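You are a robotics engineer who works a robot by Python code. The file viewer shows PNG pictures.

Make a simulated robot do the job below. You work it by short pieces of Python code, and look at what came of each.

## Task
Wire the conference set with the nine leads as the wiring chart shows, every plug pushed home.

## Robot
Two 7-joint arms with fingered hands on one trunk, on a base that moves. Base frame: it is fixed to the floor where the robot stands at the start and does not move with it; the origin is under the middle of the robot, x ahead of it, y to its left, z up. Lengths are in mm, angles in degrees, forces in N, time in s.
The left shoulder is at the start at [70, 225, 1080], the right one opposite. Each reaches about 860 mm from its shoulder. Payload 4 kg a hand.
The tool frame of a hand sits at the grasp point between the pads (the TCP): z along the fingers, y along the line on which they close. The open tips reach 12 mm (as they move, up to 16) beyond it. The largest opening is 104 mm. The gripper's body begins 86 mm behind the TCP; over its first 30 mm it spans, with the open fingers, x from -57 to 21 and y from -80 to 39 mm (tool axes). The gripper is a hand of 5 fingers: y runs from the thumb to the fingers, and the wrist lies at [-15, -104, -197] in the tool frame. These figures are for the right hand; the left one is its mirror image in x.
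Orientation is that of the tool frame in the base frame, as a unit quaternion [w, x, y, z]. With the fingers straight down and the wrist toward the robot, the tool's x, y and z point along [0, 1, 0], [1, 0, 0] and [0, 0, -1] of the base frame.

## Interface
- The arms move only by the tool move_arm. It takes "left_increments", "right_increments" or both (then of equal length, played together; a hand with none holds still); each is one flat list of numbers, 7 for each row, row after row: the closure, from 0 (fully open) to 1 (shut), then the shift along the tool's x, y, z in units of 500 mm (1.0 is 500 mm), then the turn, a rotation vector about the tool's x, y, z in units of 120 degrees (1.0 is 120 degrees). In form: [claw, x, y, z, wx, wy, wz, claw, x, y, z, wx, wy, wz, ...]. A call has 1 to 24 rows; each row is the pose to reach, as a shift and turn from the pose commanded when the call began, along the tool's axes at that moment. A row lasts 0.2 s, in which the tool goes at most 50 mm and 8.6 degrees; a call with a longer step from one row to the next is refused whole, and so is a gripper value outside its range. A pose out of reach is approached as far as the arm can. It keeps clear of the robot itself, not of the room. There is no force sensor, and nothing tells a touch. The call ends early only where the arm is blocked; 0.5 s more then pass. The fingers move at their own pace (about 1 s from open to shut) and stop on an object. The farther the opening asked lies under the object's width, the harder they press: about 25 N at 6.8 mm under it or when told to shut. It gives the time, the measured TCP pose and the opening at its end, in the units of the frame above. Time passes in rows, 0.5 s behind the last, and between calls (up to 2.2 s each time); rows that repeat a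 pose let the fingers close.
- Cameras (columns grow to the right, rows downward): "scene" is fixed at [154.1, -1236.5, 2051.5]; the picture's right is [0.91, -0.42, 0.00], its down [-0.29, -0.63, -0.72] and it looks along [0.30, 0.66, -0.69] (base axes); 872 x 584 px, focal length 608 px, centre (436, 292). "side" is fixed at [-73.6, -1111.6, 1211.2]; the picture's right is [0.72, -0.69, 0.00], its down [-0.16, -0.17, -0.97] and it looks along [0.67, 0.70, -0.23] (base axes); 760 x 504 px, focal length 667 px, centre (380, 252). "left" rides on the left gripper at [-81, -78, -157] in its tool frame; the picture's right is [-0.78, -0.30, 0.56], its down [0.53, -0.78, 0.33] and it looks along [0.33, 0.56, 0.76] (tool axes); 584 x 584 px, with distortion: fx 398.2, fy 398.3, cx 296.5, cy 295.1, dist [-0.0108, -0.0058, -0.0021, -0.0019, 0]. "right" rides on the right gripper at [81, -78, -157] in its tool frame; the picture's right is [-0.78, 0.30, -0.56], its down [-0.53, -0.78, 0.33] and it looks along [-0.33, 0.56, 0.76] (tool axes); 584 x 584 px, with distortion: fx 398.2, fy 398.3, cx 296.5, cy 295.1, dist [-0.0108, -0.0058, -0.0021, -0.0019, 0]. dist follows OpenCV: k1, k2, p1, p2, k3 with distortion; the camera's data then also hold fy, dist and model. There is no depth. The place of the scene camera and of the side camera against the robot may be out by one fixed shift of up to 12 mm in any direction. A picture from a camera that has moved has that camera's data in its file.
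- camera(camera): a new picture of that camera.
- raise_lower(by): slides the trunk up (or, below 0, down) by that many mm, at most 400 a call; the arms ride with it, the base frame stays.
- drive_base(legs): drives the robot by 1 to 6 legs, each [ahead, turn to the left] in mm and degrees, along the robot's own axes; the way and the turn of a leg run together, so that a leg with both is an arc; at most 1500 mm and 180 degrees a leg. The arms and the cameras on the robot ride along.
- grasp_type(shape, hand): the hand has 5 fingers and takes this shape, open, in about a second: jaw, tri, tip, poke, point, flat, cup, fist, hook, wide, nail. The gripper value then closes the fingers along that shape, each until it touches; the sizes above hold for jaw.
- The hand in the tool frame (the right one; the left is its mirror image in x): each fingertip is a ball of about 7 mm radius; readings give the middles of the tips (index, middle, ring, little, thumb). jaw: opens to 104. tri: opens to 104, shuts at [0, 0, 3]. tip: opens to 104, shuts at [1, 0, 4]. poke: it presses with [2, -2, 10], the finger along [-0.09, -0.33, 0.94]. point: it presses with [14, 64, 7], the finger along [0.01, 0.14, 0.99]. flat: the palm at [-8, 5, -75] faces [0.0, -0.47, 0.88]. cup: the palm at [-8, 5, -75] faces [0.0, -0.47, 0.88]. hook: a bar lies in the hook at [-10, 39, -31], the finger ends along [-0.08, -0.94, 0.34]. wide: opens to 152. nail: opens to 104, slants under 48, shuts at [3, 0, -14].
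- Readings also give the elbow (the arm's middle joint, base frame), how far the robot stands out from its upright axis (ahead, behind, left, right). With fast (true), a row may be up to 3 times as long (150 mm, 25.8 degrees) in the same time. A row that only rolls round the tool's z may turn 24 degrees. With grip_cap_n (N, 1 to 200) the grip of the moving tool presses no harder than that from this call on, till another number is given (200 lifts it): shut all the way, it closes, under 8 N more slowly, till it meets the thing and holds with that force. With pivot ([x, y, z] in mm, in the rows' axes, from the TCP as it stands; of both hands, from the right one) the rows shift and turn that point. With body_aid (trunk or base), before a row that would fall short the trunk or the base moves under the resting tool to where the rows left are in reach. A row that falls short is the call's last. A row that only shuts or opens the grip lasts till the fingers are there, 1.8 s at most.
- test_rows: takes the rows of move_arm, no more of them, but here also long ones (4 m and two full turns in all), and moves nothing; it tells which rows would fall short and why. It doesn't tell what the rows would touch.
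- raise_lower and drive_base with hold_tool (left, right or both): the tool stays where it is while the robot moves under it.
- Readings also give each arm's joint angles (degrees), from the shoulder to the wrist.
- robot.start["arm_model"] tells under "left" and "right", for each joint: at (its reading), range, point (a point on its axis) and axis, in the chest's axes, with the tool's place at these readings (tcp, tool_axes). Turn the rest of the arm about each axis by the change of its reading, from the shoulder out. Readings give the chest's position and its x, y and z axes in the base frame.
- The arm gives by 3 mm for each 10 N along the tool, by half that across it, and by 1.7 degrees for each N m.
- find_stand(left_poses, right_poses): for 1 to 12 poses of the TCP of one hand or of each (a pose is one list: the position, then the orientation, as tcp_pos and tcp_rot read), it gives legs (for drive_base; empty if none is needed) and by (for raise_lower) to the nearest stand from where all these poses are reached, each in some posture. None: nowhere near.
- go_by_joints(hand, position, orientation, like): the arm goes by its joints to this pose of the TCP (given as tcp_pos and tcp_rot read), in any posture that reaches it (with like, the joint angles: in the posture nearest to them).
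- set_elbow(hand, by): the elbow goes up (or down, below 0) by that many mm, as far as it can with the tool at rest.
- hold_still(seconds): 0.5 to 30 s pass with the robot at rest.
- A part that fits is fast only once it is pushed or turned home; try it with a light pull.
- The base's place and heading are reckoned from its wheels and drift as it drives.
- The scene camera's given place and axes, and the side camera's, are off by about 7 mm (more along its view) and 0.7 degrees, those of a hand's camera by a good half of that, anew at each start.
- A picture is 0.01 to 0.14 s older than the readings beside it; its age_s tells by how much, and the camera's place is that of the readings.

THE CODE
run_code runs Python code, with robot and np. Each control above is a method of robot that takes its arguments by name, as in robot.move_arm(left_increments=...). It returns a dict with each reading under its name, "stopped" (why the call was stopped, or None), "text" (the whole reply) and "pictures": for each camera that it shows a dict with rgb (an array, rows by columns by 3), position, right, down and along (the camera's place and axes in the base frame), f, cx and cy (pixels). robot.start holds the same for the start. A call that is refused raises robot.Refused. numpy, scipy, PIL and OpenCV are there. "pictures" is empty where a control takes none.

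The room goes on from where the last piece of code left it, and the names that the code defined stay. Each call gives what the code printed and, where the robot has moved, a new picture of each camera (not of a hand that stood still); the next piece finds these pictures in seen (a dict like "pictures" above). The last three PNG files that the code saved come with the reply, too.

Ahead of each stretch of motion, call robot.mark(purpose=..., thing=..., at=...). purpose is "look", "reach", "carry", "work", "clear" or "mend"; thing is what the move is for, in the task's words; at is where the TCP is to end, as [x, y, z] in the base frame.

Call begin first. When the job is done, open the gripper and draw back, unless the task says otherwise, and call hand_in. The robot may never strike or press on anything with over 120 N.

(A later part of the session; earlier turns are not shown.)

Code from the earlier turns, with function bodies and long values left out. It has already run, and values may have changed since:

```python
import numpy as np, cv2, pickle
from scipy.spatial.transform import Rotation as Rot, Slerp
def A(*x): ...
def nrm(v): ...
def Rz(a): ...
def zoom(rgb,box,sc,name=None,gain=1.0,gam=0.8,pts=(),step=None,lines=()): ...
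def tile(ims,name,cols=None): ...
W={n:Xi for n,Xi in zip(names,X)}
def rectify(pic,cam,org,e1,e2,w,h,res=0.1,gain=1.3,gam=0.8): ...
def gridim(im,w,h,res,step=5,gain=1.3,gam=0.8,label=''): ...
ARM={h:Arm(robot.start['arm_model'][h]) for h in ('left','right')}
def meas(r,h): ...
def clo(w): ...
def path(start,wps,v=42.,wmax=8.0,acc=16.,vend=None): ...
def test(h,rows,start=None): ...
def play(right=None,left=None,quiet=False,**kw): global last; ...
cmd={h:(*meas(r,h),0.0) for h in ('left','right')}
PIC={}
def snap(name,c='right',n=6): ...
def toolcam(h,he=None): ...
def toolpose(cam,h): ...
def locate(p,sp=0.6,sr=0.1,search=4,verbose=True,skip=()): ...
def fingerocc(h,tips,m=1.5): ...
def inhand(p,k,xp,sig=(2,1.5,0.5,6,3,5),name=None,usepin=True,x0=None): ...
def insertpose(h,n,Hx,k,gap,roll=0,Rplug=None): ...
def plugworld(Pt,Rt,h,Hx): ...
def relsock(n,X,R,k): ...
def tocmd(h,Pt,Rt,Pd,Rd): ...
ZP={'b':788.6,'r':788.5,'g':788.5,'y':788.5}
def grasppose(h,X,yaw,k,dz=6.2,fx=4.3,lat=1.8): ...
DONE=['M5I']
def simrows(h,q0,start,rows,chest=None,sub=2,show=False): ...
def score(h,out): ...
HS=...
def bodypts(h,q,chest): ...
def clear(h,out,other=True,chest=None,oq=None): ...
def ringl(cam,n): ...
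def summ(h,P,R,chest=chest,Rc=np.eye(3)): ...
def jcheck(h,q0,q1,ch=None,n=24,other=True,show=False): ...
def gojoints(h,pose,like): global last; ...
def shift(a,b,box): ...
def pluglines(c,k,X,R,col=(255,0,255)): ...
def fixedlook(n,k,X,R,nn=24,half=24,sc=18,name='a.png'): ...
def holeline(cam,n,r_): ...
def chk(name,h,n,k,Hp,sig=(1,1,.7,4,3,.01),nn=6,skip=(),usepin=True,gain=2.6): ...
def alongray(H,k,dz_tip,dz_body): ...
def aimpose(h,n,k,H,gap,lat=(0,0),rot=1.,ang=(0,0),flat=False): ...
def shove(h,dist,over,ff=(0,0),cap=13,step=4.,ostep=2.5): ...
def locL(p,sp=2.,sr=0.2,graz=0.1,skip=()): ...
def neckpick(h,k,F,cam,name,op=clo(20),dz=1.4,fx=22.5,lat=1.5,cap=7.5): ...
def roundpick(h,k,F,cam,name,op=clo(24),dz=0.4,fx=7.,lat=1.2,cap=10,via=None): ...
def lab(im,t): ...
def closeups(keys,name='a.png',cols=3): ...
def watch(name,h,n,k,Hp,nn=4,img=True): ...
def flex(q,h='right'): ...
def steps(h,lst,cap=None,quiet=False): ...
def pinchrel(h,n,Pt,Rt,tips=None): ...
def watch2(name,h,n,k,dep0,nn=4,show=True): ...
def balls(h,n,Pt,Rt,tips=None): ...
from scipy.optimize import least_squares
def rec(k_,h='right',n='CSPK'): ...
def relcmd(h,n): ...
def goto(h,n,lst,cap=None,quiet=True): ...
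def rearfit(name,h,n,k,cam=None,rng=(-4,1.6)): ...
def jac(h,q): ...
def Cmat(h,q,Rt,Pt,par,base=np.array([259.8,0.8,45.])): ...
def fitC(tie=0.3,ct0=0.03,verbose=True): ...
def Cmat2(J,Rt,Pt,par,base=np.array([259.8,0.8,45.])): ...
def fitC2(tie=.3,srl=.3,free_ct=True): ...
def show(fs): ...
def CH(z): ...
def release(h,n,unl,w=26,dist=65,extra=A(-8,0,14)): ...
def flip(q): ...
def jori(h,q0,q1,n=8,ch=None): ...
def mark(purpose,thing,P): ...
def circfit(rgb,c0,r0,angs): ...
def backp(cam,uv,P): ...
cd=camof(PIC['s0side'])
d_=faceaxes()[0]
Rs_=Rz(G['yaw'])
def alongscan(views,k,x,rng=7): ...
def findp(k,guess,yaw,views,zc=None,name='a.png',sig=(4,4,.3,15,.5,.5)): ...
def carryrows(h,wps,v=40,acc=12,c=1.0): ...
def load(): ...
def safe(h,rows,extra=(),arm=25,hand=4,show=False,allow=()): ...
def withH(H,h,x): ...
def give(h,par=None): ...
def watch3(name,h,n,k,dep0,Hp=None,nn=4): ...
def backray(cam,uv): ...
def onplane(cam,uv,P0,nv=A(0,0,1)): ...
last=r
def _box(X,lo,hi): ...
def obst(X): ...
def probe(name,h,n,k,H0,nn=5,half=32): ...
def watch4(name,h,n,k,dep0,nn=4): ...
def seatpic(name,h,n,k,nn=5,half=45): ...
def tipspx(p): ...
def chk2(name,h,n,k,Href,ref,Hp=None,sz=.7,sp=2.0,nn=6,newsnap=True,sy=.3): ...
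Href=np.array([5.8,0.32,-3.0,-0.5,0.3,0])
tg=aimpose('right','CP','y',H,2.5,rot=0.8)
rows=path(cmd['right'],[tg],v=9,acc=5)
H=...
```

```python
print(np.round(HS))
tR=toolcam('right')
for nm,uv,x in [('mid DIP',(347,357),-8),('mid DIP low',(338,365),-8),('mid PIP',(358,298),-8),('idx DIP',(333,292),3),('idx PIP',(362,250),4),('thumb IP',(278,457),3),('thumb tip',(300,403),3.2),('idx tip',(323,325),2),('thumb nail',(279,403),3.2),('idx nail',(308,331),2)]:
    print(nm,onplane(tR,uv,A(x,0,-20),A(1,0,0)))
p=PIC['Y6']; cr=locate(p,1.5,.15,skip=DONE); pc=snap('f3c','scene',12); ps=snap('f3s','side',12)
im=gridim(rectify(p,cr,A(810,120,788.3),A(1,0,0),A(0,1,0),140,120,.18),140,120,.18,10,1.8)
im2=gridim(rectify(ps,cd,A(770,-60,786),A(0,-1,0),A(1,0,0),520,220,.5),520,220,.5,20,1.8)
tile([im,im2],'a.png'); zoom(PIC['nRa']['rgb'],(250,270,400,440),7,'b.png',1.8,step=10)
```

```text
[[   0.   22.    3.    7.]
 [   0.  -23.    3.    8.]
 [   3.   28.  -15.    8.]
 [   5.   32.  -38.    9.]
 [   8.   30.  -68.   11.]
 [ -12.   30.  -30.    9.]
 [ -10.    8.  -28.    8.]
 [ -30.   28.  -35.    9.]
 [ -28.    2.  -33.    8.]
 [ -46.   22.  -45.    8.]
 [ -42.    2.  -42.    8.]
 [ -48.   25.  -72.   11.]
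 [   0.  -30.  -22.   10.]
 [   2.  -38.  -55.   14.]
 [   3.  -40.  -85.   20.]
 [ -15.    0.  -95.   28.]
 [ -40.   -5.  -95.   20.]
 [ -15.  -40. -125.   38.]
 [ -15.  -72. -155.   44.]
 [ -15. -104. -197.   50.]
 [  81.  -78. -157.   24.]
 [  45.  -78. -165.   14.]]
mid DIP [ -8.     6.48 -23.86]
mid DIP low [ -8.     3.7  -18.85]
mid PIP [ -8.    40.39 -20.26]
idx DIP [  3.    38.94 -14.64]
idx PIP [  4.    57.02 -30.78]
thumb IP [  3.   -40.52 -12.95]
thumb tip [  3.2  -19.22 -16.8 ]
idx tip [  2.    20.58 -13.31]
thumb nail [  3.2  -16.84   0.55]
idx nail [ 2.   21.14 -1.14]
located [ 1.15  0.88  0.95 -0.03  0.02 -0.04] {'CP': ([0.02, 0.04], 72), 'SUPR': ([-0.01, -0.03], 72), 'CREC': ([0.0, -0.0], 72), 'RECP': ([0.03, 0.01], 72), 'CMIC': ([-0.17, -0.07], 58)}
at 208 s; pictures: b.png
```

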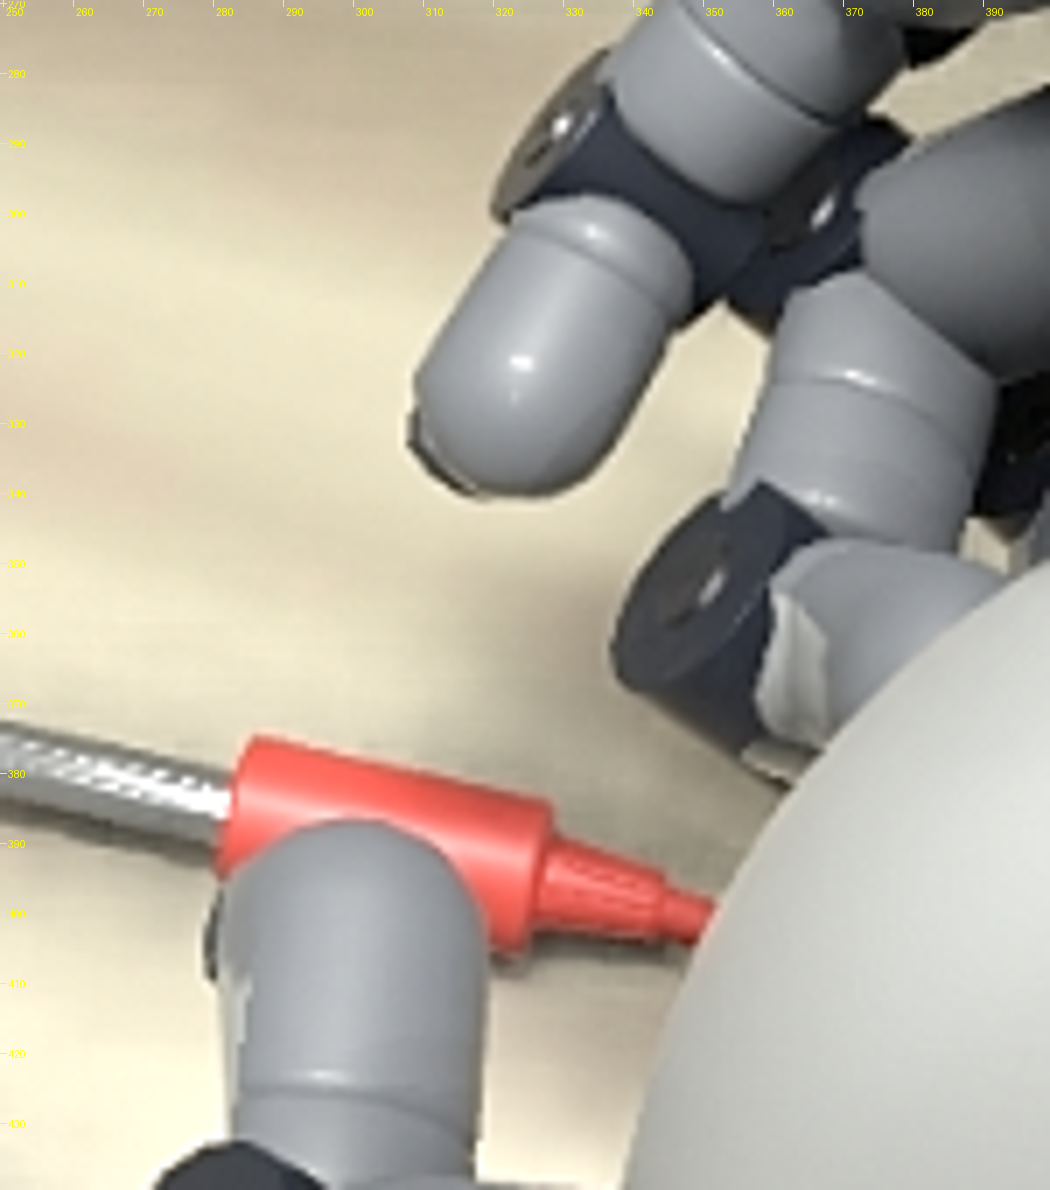

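```python
tile([im,im2],'c.png')
tip=onplane(cr,(310,462),A(840,140,788.3)); b0=onplane(cr,(333,437),A(830,130,788.3)); print(tip,b0)
yw=np.degrees(np.arctan2(*(tip-b0)[1::-1])); Xg=tip-nrm(tip-b0)*21.7; print(yw,Xg)
F=findp('y',Xg,yw,[(ps,cd,[]),(p,cr,fingerocc('right',last['right_fingertips']))],name='d.png')
for z in (1098,1193,1280):
    for h in ('right','left'):
        for dy in (0,-12):
            P,R=grasppose(h,F['X'],F['x'][3]+dy,'y',0.3,5.5,1.2); print(z,h,dy,summ(h,P,R,CH(z)))
```

```text
[845.99 183.   788.3 ] [834.34 162.6  788.3 ]
60.27427382998186 [835.23 164.16 788.3 ]
plug [834.69 164.25 788.31  58.12  -0.03   0.  ] sd [0.12 0.2  0.28 1.01 0.5  0.5 ] mad 0.04
  along -0.5 -> [834.63 164.15 788.32  58.05  -0.07   0.  ] mad 0.02
1098 right 0 pos 5..15 85..140 | neg 5..120
1098 right -12 pos 15..25 85..130 | neg 15..110
1098 left 0 pos 120..140 | neg 120..140
1098 left -12 pos 115..140 | neg 115..140
1193 right 0 pos 0..20 100..130 | neg 0..110
1193 right -12 pos 10..30 90..120 | neg 10..105
1193 left 0 pos 95..135 | neg 95..135
1193 left -12 pos 95..135 | neg 95..135
1280 right 0 pos 0..35 110..120 | neg 0..105
1280 right -12 pos 15..40 100..100 | neg 15..100
1280 left 0 
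1280 left -12 pos 5..20 65..130 | neg 80..130
at 208 s; pictures: d.png
```

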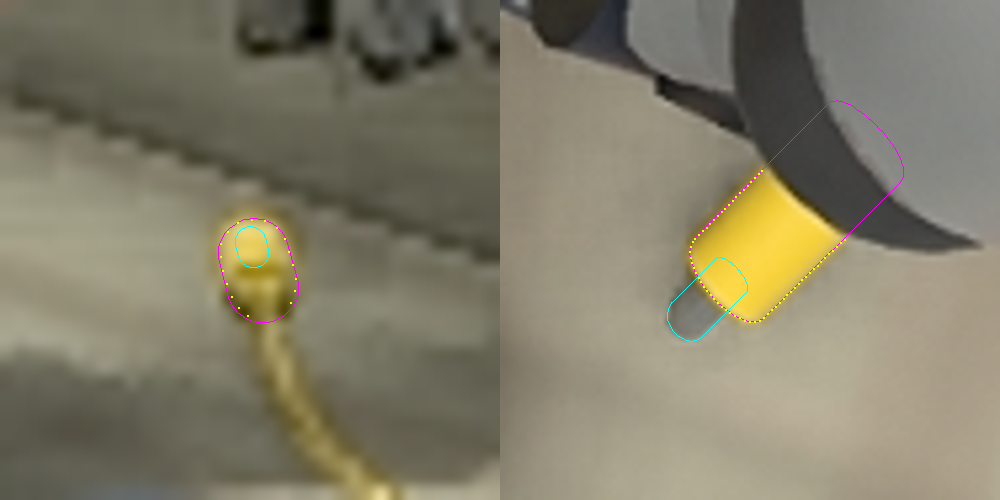

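```python
def safe(h,rows,extra=(),arm=25,hand=4,show=False,allow=(),other=25):
    out=simrows(h,last[h+'_joint angles'],cmd[h],list(rows)+list(extra),sub=1,show=show); e,m,me,st,el=score(h,out)
    ch=np.array(last['chest position']); worst={}
    for o in out:
        B=bodypts(h,o[0],ch); B=np.c_[B[0],B[1]]
        for nm,dv in obst(B[:,:3]).items():
            dv=dv-B[:,3]
            for tag,sl in (('hand',slice(0,22)),('arm',slice(22,None))): worst[(nm,tag)]=min(worst.get((nm,tag),1e9),dv[sl].min())
    oth=clear(h,out,True).get('other arm')
    bad=[(k,round(v)) for k,v in worst.items() if v<(arm if k[1]=='arm' else hand) and not (k[0] in allow and k[1]=='hand')]
    if oth is not None and oth[0]<other: bad.append(('other arm',oth))
    tt=test(h,list(rows)+list(extra)); ok=(not bad) and 'every' in tt and e<1
    print(len(rows),'rows; err %.1f margin %.0f end %.0f step %.0f'%(e,m,me,st),'q',np.round(out[len(rows)-1][0]),'elbow',np.round(out[len(rows)-1][2]),{k:round(v) for k,v in worst.items() if v<45},'other',oth,'|',tt[:200],'' if ok else '\n  NOT OK %s'%bad)
    return ok
def mixR(Ra,Rb,t): return Ra@Rot.from_rotvec(t*Rot.from_matrix(Ra.T@Rb).as_rotvec()).as_matrix()
Pt,Rt=toolpose(cr,'right'); Pg,Rg=grasppose('right',F['X'],F['x'][3],'y',0.0,5.5,1.0); Pc,Rc,_=tocmd('right',Pt,Rt,Pg,Rg)
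Ppre=Pc-Rc[:,2]*30
rows=path(cmd['right'],[(A(825,108,845),mixR(cmd['right'][1],Rc,.5),clo(22)),(Ppre,Rc,clo(22))],v=22,acc=10)
safe('right',rows,[(Pc,Rc,1)],allow=('table',),show=True)
# red lead's course, from the side camera and the right one
def tri(c1,u1,c2,u2,P0): return least_squares(lambda x:np.r_[c1.proj(x)-u1,c2.proj(x)-u2],P0).x
Rl=Rz(-38)@cmd['left'][1]; Pl=cmd['left'][0]+A(-5,-25,25)
rowsL=path(cmd['left'],[(Pl,Rl,cmd['left'][2])],v=25,acc=10); safe('left',rowsL,arm=20)
tc=toolcam('left'); print(tc.proj(Rl.T@(W['CP']-Pl)),tc.proj(Rl.T@(W['CP']-d_*30-Pl)),Pl+Rl@tc.C)
```

```text
[850. 103. 855.] [  80.    2.  -88.   84. -129.   89.   17.] 0.0 [ 654. -216. 1039.]
   [844. 103. 855.] [  80.    3.  -90.   86. -130.   89.   14.] 0.0 [ 654. -219. 1042.]
   [837. 104. 853.] [  82.    3.  -93.   89. -132.   88.   10.] 0.0 [ 655. -223. 1048.]
   [830. 105. 850.] [  83.    4.  -96.   91. -134.   87.    6.] 0.0 [ 656. -225. 1053.]
   [826. 107. 847.] [  84.    4.  -98.   93. -136.   86.    1.] 0.0 [ 657. -226. 1059.]
   [824. 109. 843.] [  85.    4. -101.   94. -138.   84.   -4.] 0.0 [ 657. -226. 1064.]
   [824. 115. 837.] [  86.    3. -104.   94. -140.   82.   -8.] 0.0 [ 658. -223. 1069.]
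   [823. 122. 829.] [  87.    2. -107.   94. -143.   79.  -13.] 0.0 [ 658. -218. 1072.]
   [823. 132. 820.] [  87.    1. -110.   93. -145.   76.  -18.] 0.0 [ 658. -210. 1074.]
   [822. 139. 813.] [  87.   -0. -112.   92. -147.   74.  -21.] 0.0 [ 658. -204. 1075.]
   [822. 142. 810.] [  88.   -1. -113.   91. -147.   73.  -22.] 0.0 [ 657. -202. 1076.]
   [832. 158. 786.] [  85.   -4. -114.   84. -149.   70.  -23.] 0.0 [ 654. -183. 1058.]
11 rows; err 0.0 margin 15 end 15 step 7 q [  88.   -1. -113.   91. -147.   73.  -22.] elbow [ 657. -202. 1076.] {('table', 'hand'): -6, ('plinth', 'hand'): 19, ('stack', 'hand'): 18} other None | every row is in reach 
7 rows; err 0.0 margin 7 end 10 step 12 q [-10.  46.   9. 134.  27. -52.  94.] elbow [309. 467. 871.] {('table', 'arm'): 36, ('wall', 'arm'): -71, ('handle', 'arm'): -56} other None | every row is in reach 
  NOT OK [(('wall', 'arm'), -71), (('handle', 'arm'), -56)]
[528.37 442.76] [530.86 476.61] [ 643.28  302.77 1058.19]
at 208 s; pictures: scene, side
```

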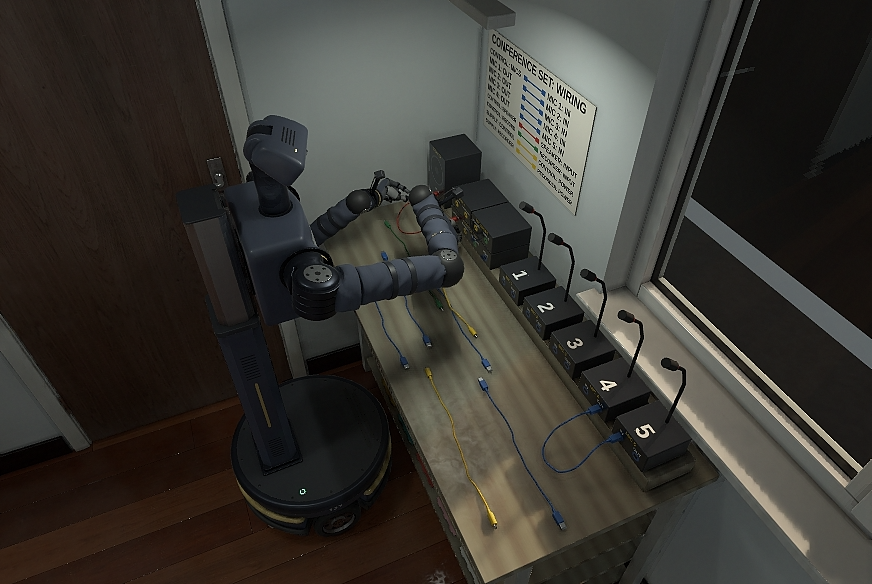

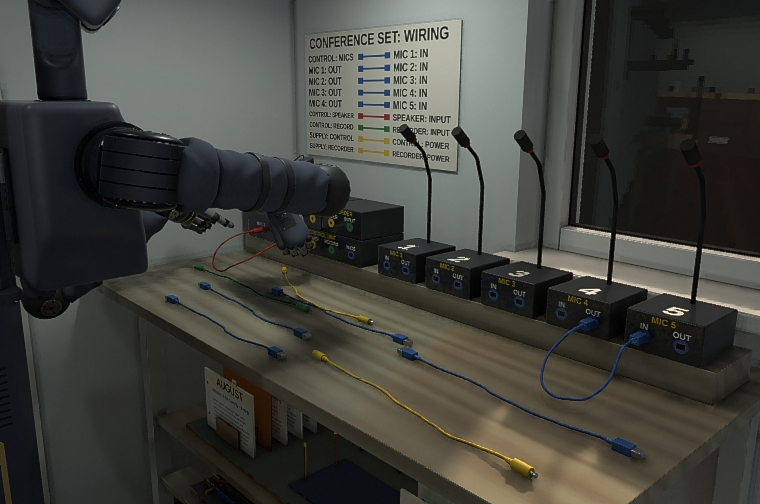

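```python
mark('mend','yellow lead, first plug (fallen)',Pg)
play(right=rows)
p=snap('Y7','right',5); cr=locate(p,1.5,.15,skip=DONE); Pt,Rt=toolpose(cr,'right'); print(Pt-(Pg-Rg[:,2]*30),last['right_fingertips'],load())
F=findp('y',F['X'],F['x'][3],[(p,cr,fingerocc('right',last['right_fingertips']))],name='b.png')
```

```text
r t211.1 [823.8 142.2 813.2] err [ 1.42 -0.02  3.08] [ 0.07  0.04 -0.04] w 21.7 q [  88.   -1. -112.   91. -147.   73.  -23.] el [ 659. -201. 1076.] cz 1097.2
located [-0.17 -0.1  -0.13  0.03 -0.01 -0.04] {'SUPC': ([0.0, 0.01], 72), 'CP': ([-0.03, 0.0], 72), 'SUPR': ([0.03, 0.01], 72), 'CREC': ([0.0, 0.02], 72), 'RECP': ([-0.02, -0.04], 72)}
[0.92 0.14 0.48] [[0.5, 16.6, 4.0], [-8.6, -4.3, -47.6], [-24.4, -7.0, -56.6], [-35.7, -9.3, -61.8], [-0.4, -19.0, 3.4]] [-3.45  0.05 -0.03]
plug [834.7  164.36 788.3   57.66  -0.01   0.  ] sd [0.16 0.08 0.29 0.44 0.5  0.5 ] mad 0.02
  along -0.5 -> [834.62 164.28 788.31  57.8   -0.02   0.  ] mad 0.02
at 211 s; pictures: scene, right, side, b.png
```

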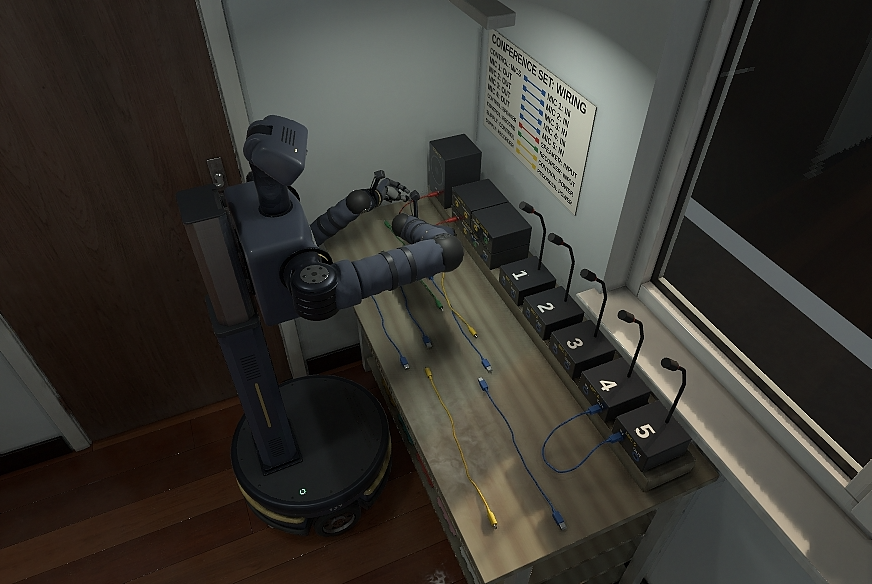

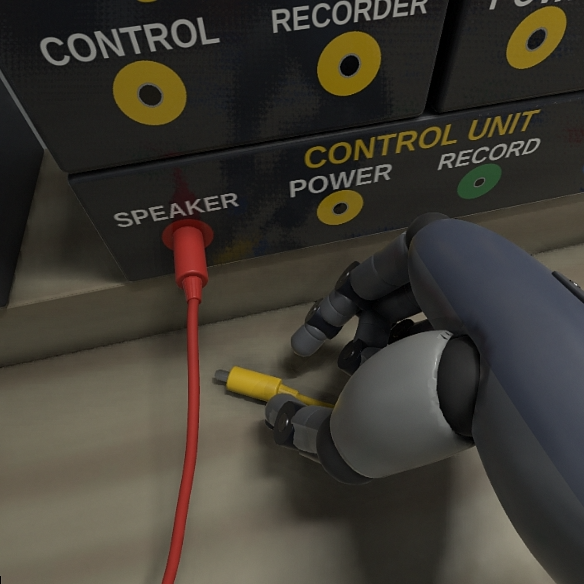

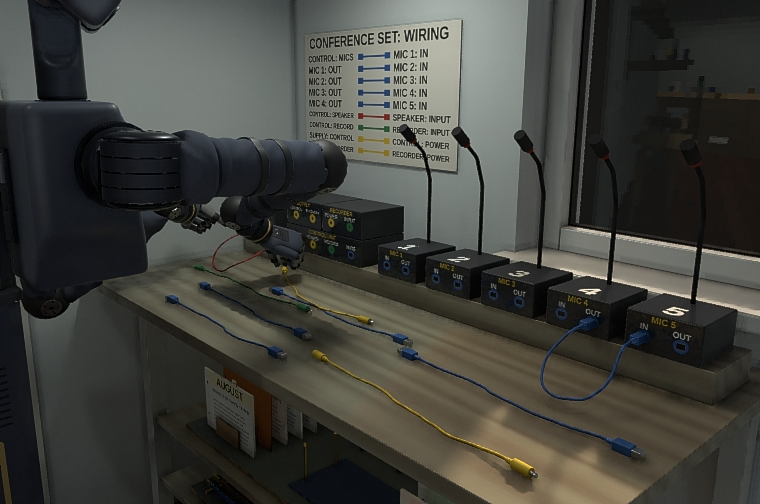

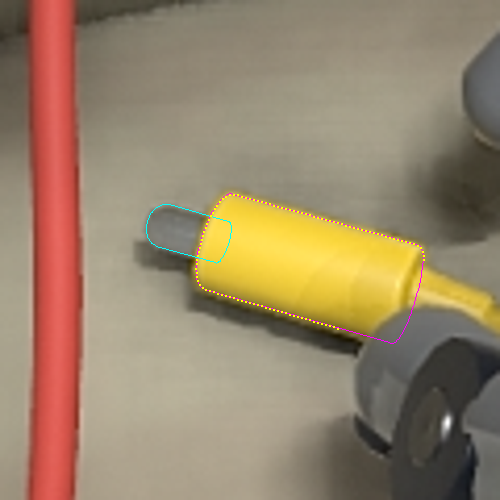

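```python
def roundpick2(h,k,F,cam,name,op=18,dz=0.0,fx=5.0,lat=0.8,cap=16,**kw):
    Pt,Rt=toolpose(cam,h); Pg,Rg=grasppose(h,F['X'],F['x'][3],k,dz,fx,lat); Pc,Rc,_=tocmd(h,Pt,Rt,Pg,Rg); u=cmd[h][0]-Pc; o=clo(op)
    rows=path((cmd[h][0],cmd[h][1],o),[(Pc+A(u[0]*.15,u[1]*.15,u[2]*.42),Rc,o),(Pc,Rc,o)],v=16,acc=8,vend=3.5)
    if not safe(h,rows,allow=('table',),**kw): return None
    play(**{h:rows+[(Pc,Rc,1.0)]},grip_cap_n=cap); t=np.array(last[h+'_fingertips'])
    p=snap(name,h,4); c=locate(p,1.2,0.12,skip=DONE,verbose=False); Pt2,Rt2=toolpose(c,h); sg=1 if h=='right' else -1; zz=ZP[k]-Pt2[2]
    print('true-target',Pt2-Pg,'sep %.1f'%np.linalg.norm(t[0]-t[4]),t[0],t[4],'px',tipspx(p).ravel(),'load',load(),list(p['rings']))
    H=inhand(p,k,[fx,sg*1.5,zz,0,0,0],sig=(2,2,.2,6,.3,.01)); tile([H['im'],zoom(p['rgb'],(230,320,350,440) if h=='right' else (243,320,363,440),6,None,200/np.percentile(p['rgb'][330:430,200:400],98),step=10)],'g%s.png'%name); return H
H=roundpick2('right','y',F,cr,'Y8')
```

```text
5 rows; err 0.0 margin 15 end 15 step 3 q [  85.   -4. -114.   85. -149.   70.  -22.] elbow [ 654. -182. 1058.] {('table', 'hand'): -7, ('plinth', 'hand'): 20, ('stack', 'hand'): 20} other None | every row is in reach 
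r t213.2 [832.7 158.7 792.8] err [1.4  0.28 6.8 ] [ 0.26 -0.44  0.16] w 4.4 q [  80.   -2. -107.   85. -153.   73.  -28.] el [ 650. -192. 1035.] cz 1096.2
true-target [-0.12 -0.13  3.54] sep 22.6 [ 1.  10.1  5. ] [  2.2 -12.5   4.3] px [296.34 354.96 281.71 398.42] load [-1.15 -5.68 -0.03] ['SUPC', 'CP', 'CREC']
in hand [ 5.38  1.35 -3.54  0.98 -0.02 -0.  ] sd [0.1  0.21 0.2  0.88 0.3  0.01] mad 0.08 81 tip [27.08  1.72 -3.55]
at 213 s; pictures: scene, right, side, gY8.png
```

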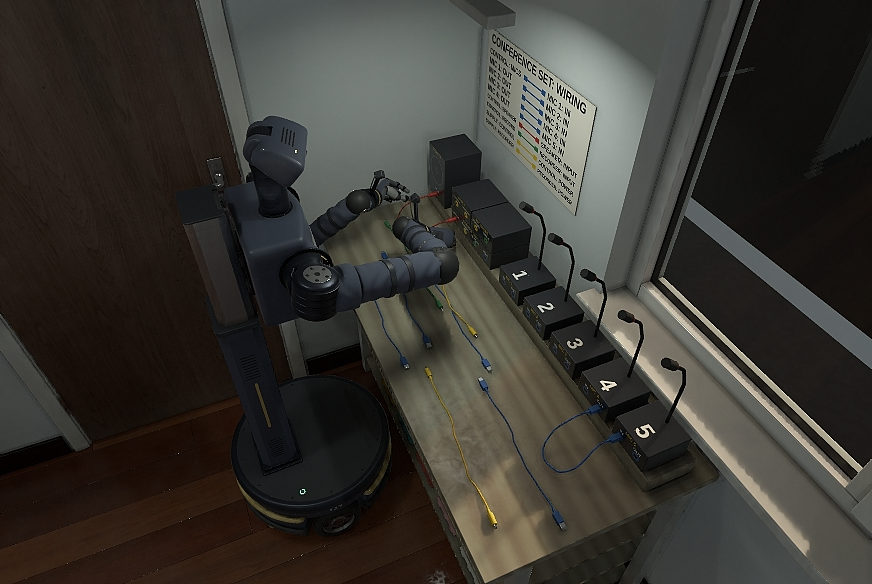

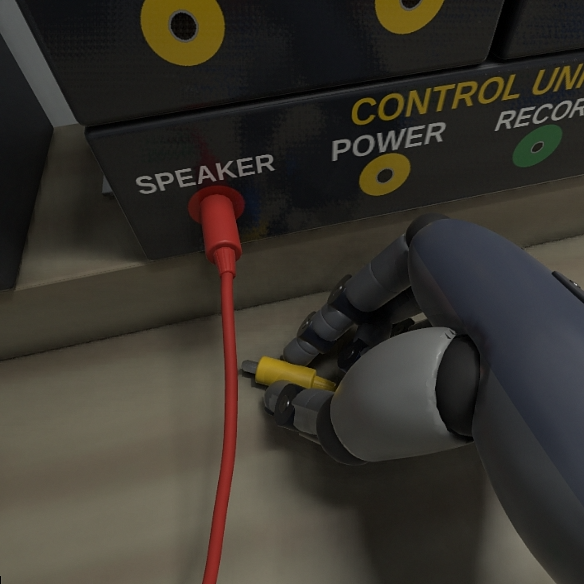

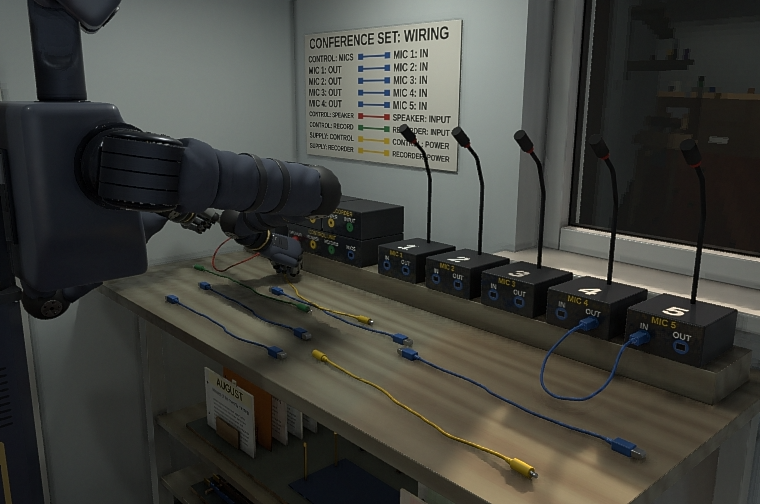

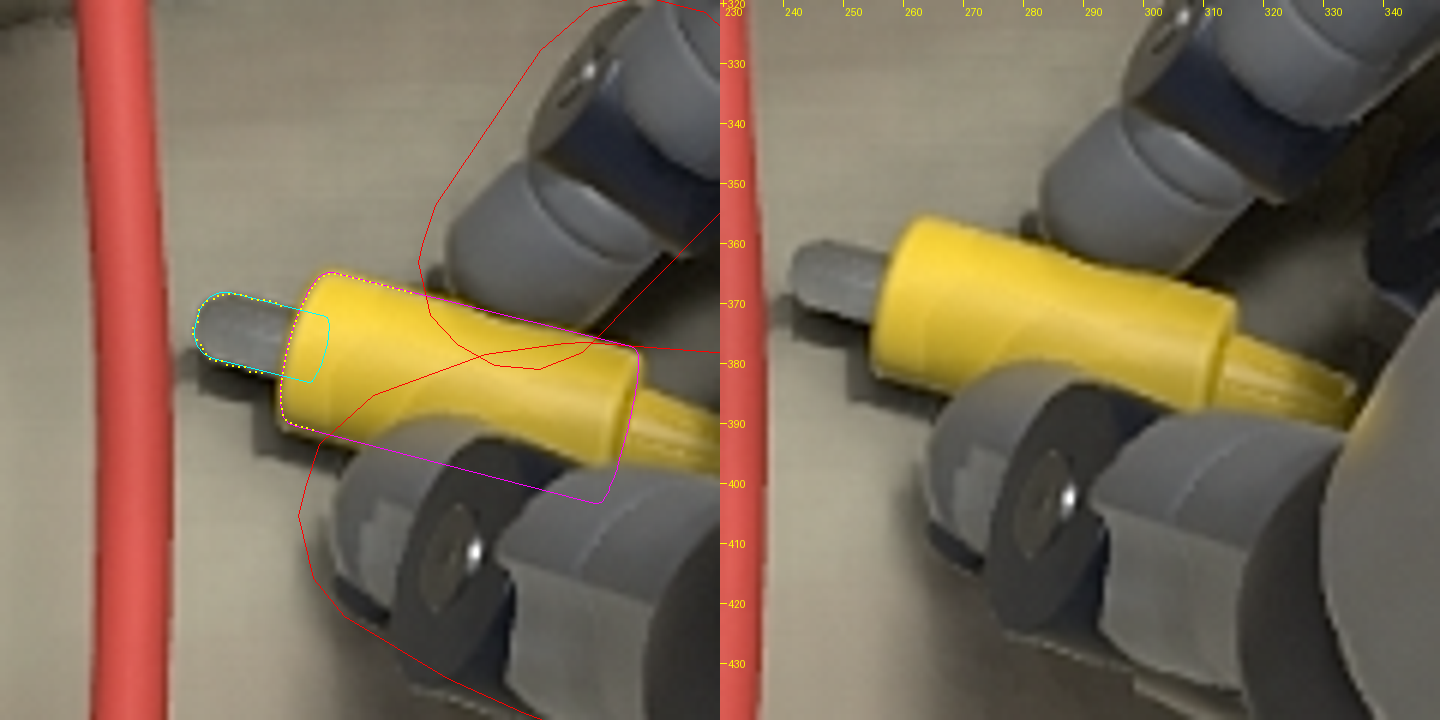

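```python
Href=H['x'].copy(); Href[1]=1.3; RO=30
s=cmd['right']; Pd,Rd=insertpose('right','CP',Href,'y',9,RO); Pd=Pd+A(-0.4,-1.2,-2.0)
r0=[(s[0]+A(0,0,z),s[1],1.) for z in (1.6,3.2,4.8,7)]
rows=r0+path(r0[-1],[(s[0]-s[1][:,2]*32+A(0,0,3),s[1],1.),(A(826,112,846),mixR(s[1],Rd,.62),1.),(Pd,Rd,1.)],v=16,acc=6,wmax=6)
if safe('right',rows,[(Pd+d_*s_,Rd,1) for s_ in (10,20)],allow=('table',)):
    mark('carry','yellow lead, first plug to CONTROL POWER',Pd)
    play(right=rows,grip_cap_n=8.5)
    H=chk2('Y9','right','CP','y',Href,'Y8'); print(last['right_fingertips'][0],last['right_fingertips'][4],tipspx(PIC['Y9']).ravel())
```

```text
20 rows; err 0.0 margin 11 end 15 step 4 q [  75.   -5.  -83.   78. -137.  103.   10.] elbow [ 644. -176. 1016.] {('table', 'hand'): -5, ('plinth', 'hand'): 11, ('stack', 'hand'): 6} other None | every row is in reach 
r t217.6 [842.3 105.  857.6] err [0.82 1.03 2.07] [-0.14  0.05 -0.16] w 4.0 q [  80.   -5.  -89.   78. -131.   99.   14.] el [ 650. -176. 1040.] cz 1097.3
in hand [ 5.41  0.79 -4.43  1.42 -1.05 -0.  ] sd [0.17 0.23 0.51 0.94 1.38 0.01] mad 0.10 81 tip [27.1   1.33 -4.83]
  dy -0.88 true-cmd [0.27 1.35 1.25] load [-3.45  0.05 -0.03] ['SUPC', 'CP', 'SUPR', 'CREC', 'RECP', 'CMIC'] 
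  TIP CP [-9.1   0.6  -2.08] ang [ 1.17 -0.77 29.82]
[1.0, 10.1, 5.0] [1.6, -12.3, 2.8] [297.77 353.56 282.16 396.58]
at 218 s; pictures: scene, right, side, cY9.png
```

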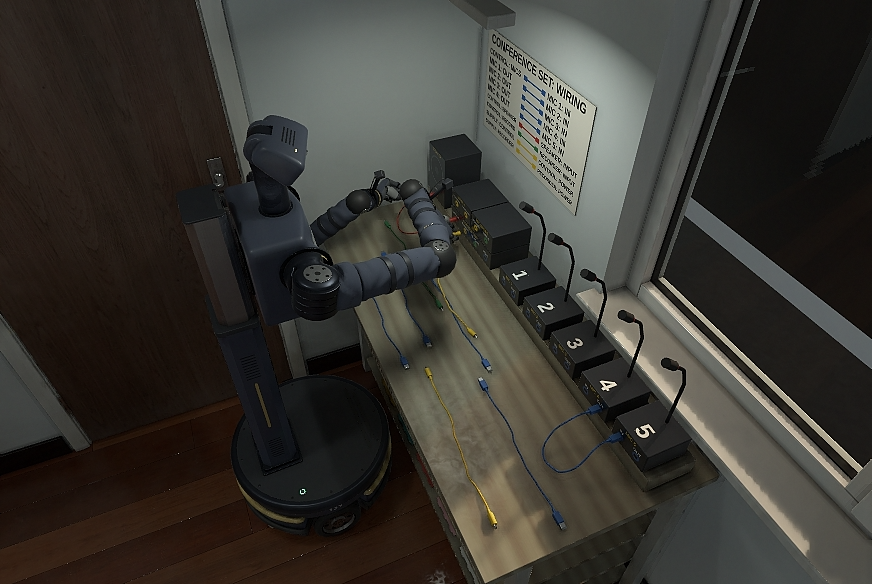

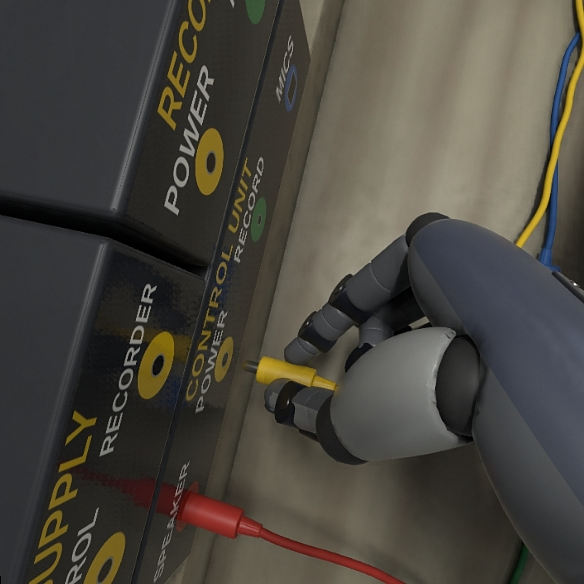

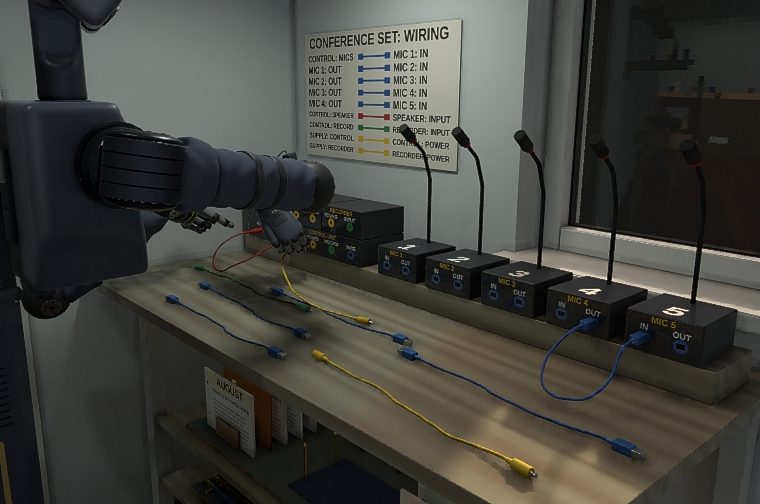

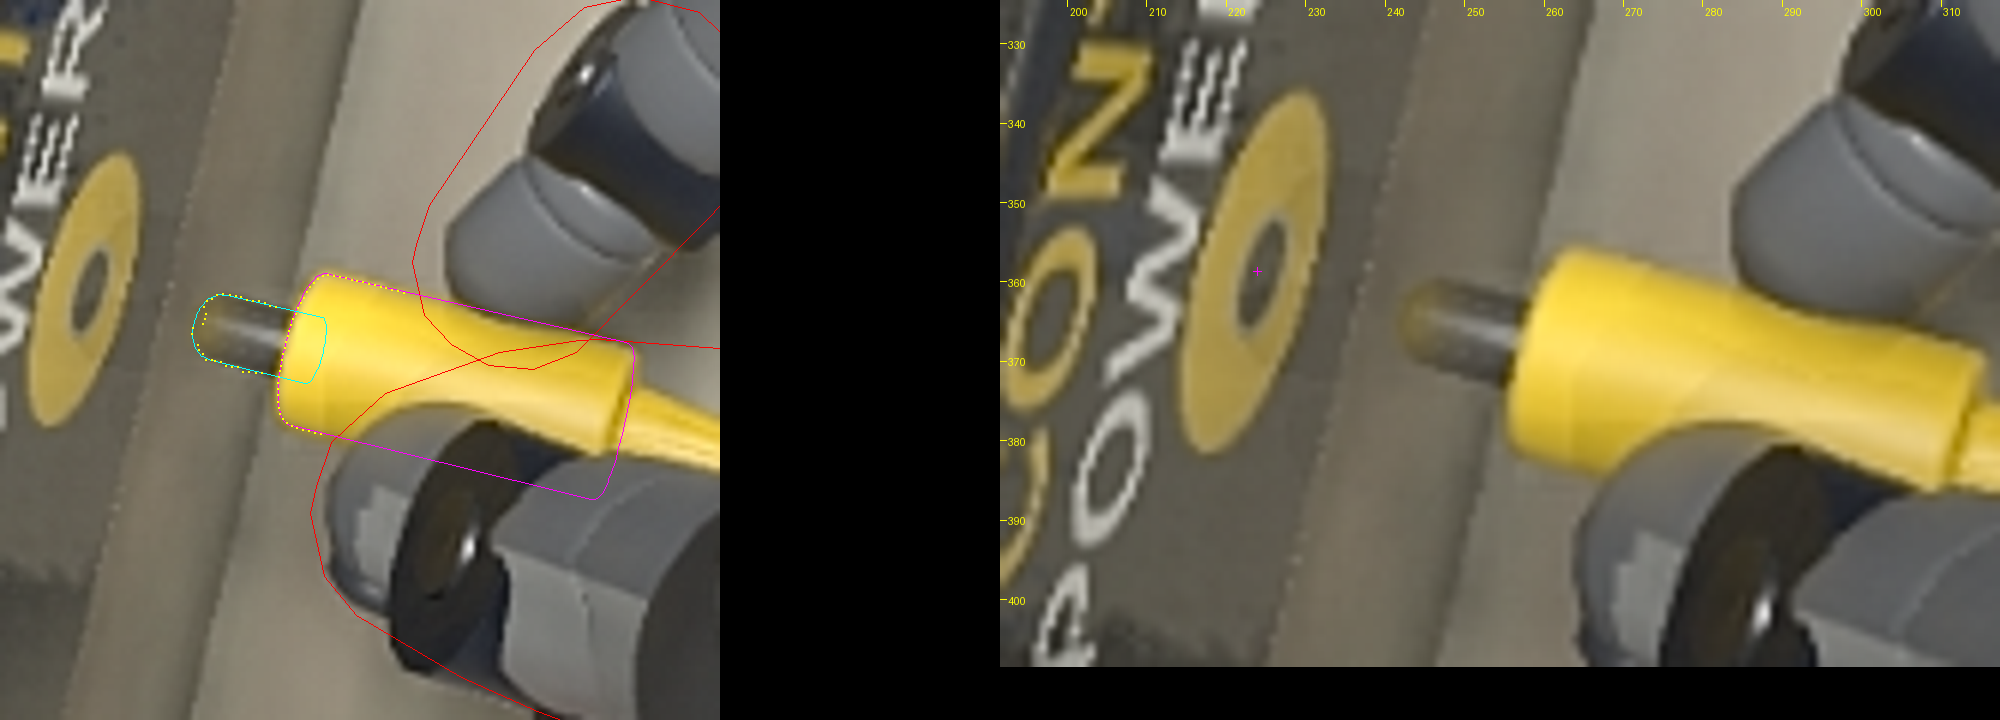

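```python
def spheres(h,q=None,ch=None):
    B=bodypts(h,np.array(last[h+'_joint angles']) if q is None else q,np.array(last['chest position']) if ch is None else ch); return B[0],np.array(B[1],float)
def sight(C,T,S,r):
    u=nrm(T-C); L=np.linalg.norm(T-C); t=np.clip((S-C)@u,0,L); return np.linalg.norm(S-(C+t[:,None]*u),axis=1)-r
def lookpose(h,targets,C1,steps_=None,oq=None,ch=None,q0=None,n=4000,wts=(3,3,3,2,1,1,1),seed=0,span=(12,8,12,14,45,35,50)):
    """posture of the idle hand h near its present one from which its camera sees the targets from another side than camera C1"""
    o='right' if h=='left' else 'left'; ch=np.array(last['chest position']) if ch is None else ch; So,ro=spheres(o,oq,ch); tc=toolcam(h); q0=np.array(last[h+'_joint angles']) if q0 is None else q0; rng=np.random.default_rng(seed); res=[]
    for i in range(n):
        q=q0+rng.uniform(-1,1,7)*np.array(span)*rng.uniform(0.2,1,7); rg=ARM[h].rng
        if (q<rg[:,0]+8).any() or (q>rg[:,1]-8).any(): continue
        P,R=ARM[h].fk(q); P=P+ch; C=P+R@tc.C; Tl=(np.array(targets)-P)@R
        if (((Tl-tc.C)@tc.R[:,2])/np.linalg.norm(Tl-tc.C,axis=1)).min()<0.72: continue
        uv=tc.proj(Tl)
        if uv.min()<45 or uv.max()>540: continue
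        S,r=spheres(h,q,ch); own=min(sight(C,T,S[:20],r[:20]).min() for T in targets); oth=min(sight(C,T,So,ro).min() for T in targets)
        if own<6 or oth<2: continue
        a=C-targets[0]; b=C1-targets[0]; a2=a-d_*(a@d_); b2=b-d_*(b@d_); ang=np.degrees(np.arccos(nrm(a2)@nrm(b2))); graz=np.degrees(np.arcsin(-nrm(a)@d_))
        gap=(np.linalg.norm(S[:,None]-So[None],axis=2)-r[:,None]-ro[None]).min(); cl=min((v-r).min() for v in obst(S).values())
        if gap<35 or cl<24 or graz<14: continue
        res.append((np.linalg.norm((q-q0)*np.array(wts))+max(0,55-ang)*3-min(oth,8)*2,q,P,R,ang,graz,oth,gap,cl,uv[0],np.linalg.norm(a)))
    res.sort(key=lambda r:r[0])
    for r in res[:5]: print(np.round(r[1]-q0),'P',np.round(r[2]),'ang %.0f graz %.0f sight %.0f gap %.0f clear %.0f'%r[4:9],np.round(r[9]),'dist %.0f'%r[10])
    return res
res=lookpose('left',[W['CP'],W['CP']-d_*9,W['CP']-d_*18],H['cam'].C)
```

```text
at 218 s; pictures: none, as the robot has not moved
```

```python
So,ro=spheres('right'); T=[W['CP'],W['CP']-d_*9,W['CP']-d_*18]
for az in (10,20,30,40,50):
    print(az,[ (el,int(min(sight(T[0]+350*A(-np.sin(np.radians(az)),np.cos(np.radians(az))*np.cos(np.radians(el)),np.cos(np.radians(az))*np.sin(np.radians(el))),t,So,ro).min() for t in T))) for el in (0,15,30,45,60)])
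res=lookpose('left',T[:2],H['cam'].C,n=12000,span=(35,10,25,40,70,50,80))
```

```text
10 [(0, 9), (15, 6), (30, 5), (45, 6), (60, 9)]
20 [(0, 7), (15, 2), (30, 0), (45, 2), (60, 6)]
30 [(0, 4), (15, 0), (30, -4), (45, -1), (60, 1)]
40 [(0, 3), (15, -1), (30, -6), (45, -2), (60, -6)]
50 [(0, 3), (15, -1), (30, -7), (45, -2), (60, -7)]
at 218 s; pictures: none, as the robot has not moved
```

```python
from collections import Counter
def lookpose(h,targets,C1,oq=None,ch=None,q0=None,n=6000,wts=(3,3,3,2,1,1,1),seed=0,span=(25,8,20,30,60,45,70),mingap=35,minang=50,mingraz=12):
    o='right' if h=='left' else 'left'; ch=np.array(last['chest position']) if ch is None else ch; So,ro=spheres(o,oq,ch); tc=toolcam(h); q0=np.array(last[h+'_joint angles']) if q0 is None else q0; rng=np.random.default_rng(seed); res=[]; why=Counter()
    Po,Ro=ARM[o].fk(np.array(last[o+'_joint angles']) if oq is None else oq); So=So.copy(); So[0]-=Ro[:,1]*11; So[1]+=Ro[:,1]*11; So[12]+=Ro[:,1]*8
    for i in range(n):
        q=q0+rng.uniform(-1,1,7)*np.array(span)*rng.uniform(0.2,1,7); rg=ARM[h].rng
        if (q<rg[:,0]+8).any() or (q>rg[:,1]-8).any(): why['limit']+=1; continue
        P,R=ARM[h].fk(q); P=P+ch; C=P+R@tc.C; Tl=(np.array(targets)-P)@R; ax=A(0.33 if h=='left' else -0.33,0.56,0.76)
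        if (((Tl-tc.C)@ax)/np.linalg.norm(Tl-tc.C,axis=1)).min()<0.72: why['fov']+=1; continue
        uv=tc.proj(Tl)
        if uv.min()<45 or uv.max()>540: why['fov2']+=1; continue
        S,r=spheres(h,q,ch); own=min(sight(C,T,S[:20],r[:20]).min() for T in targets); oth=min(sight(C,T,So,ro).min() for T in targets)
        if own<4: why['own']+=1; continue
        if oth<2: why['oth']+=1; continue
        a=C-targets[0]; b=C1-targets[0]; a2=a-d_*(a@d_); b2=b-d_*(b@d_); ang=np.degrees(np.arccos(nrm(a2)@nrm(b2))); graz=np.degrees(np.arcsin(-nrm(a)@d_))
        gap=(np.linalg.norm(S[:,None]-So[None],axis=2)-r[:,None]-ro[None]).min(); cl=min((v-r).min() for v in obst(S).values())
        if gap<mingap: why['gap']+=1; continue
        if cl<24: why['clear']+=1; continue
        if graz<mingraz: why['graz']+=1; continue
        res.append((np.linalg.norm((q-q0)*np.array(wts))+max(0,minang-ang)*3-min(oth,8)*2,q,P,R,ang,graz,oth,gap,cl,uv[0],np.linalg.norm(a)))
    res.sort(key=lambda r:r[0]); print(why,len(res))
    for r in res[:5]: print(np.round(r[1]-q0),'P',np.round(r[2]),'ang %.0f graz %.0f sight %.0f gap %.0f clear %.0f'%r[4:9],np.round(r[9]),'dist %.0f'%r[10])
    return res
res=lookpose('left',T[:2],H['cam'].C)
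```

```text
Counter({'limit': 2975, 'fov': 2621, 'fov2': 181, 'oth': 108, 'own': 41, 'clear': 36, 'gap': 31}) 7
[-3. -0.  5.  1. 26.  5.  1.] P [772. 256. 867.] ang 48 graz 44 sight 4 gap 71 clear 28 [524. 506.] dist 315
[-4. -2.  4. -1. 29. 12. -3.] P [776. 228. 860.] ang 48 graz 46 sight 3 gap 59 clear 35 [498. 442.] dist 303
[ 3. -3. -1.  1. 30.  1. 23.] P [784. 200. 886.] ang 47 graz 42 sight 5 gap 51 clear 25 [393. 435.] dist 310
[ 1. -4.  2. -1. 44. -3. 21.] P [762. 174. 846.] ang 55 graz 43 sight 4 gap 45 clear 24 [473. 385.] dist 287
[ 2.  1. -0. -1. 32.  4.  4.] P [782. 207. 869.] ang 43 graz 43 sight 5 gap 44 clear 27 [463. 421.] dist 294
at 218 s; pictures: none, as the robot has not moved
```

```python
qL=np.array(last['left_joint angles']); ch=np.array(last['chest position']); tc=toolcam('left')
q1=qL+np.array([1,-1,3,1,29,4,4]); P0,R0=ARM['left'].fk(qL); P1,R1=ARM['left'].fk(q1); Pm,Rm=meas(last,'left'); P1=Pm+(P1-P0); R1=R1@R0.T@Rm
print(P1,tc.proj((np.array(T)-P1)@R1),jcheck('left',qL,q1),spheres('left',q1)[0][:22,2].min())
S,r=spheres('left',q1); So,ro=spheres('right'); gap=(np.linalg.norm(S[:,None]-So[None],axis=2)-r[:,None]-ro[None]).min(); print(gap,min((v-r).min() for v in obst(S).values()))
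if gap>40 and min((v-r).min() for v in obst(S).values())>22:
    mark('look','yellow plug at CONTROL POWER',P1)
    gojoints('left',(P1,R1),q1)
    pl=snap('Y9L','left',8); cl=locate(pl,2.,0.2,search=5,skip=DONE); c=cl.proj(W['CP']-d_*14)
    box=(c[0]-36,c[1]-30,c[0]+36,c[1]+30); tile([zoom(pl['rgb'],box,12,None,2.6,step=10),zoom(pl['rgb'],box,12,None,2.6,lines=pluglines(cl,'y',H['Xw'],H['Rw'])+[(ringl(cl,'CP'),(0,255,0))])],'b.png')
```

```text
[783.99 232.15 885.67] [[451.46 473.43]
 [445.58 481.67]
 [439.44 490.27]] ('dev 6 sink 3 len 89', {'table': (34, 24, 26), 'handle': (29, 1, 25)}) 855.6099852336685
62.30173998677455 33.40431239050095
joints stopped (left hand): the arm was blocked; the commanded pose is now the measured one t 219.4 [14.01 20.05 23.73] [  7.  34. -18. 135. -14. -78. 129.] [382. 405. 823.] cz 1097.1
located [ 0.84 -1.22  0.02  0.01  0.01 -0.02] {'SUPC': ([-0.03, 0.0], 72), 'CP': ([-0.09, -0.09], 60), 'SUPR': ([0.04, 0.01], 72)}
at 219 s; pictures: scene, left, side, b.png
```

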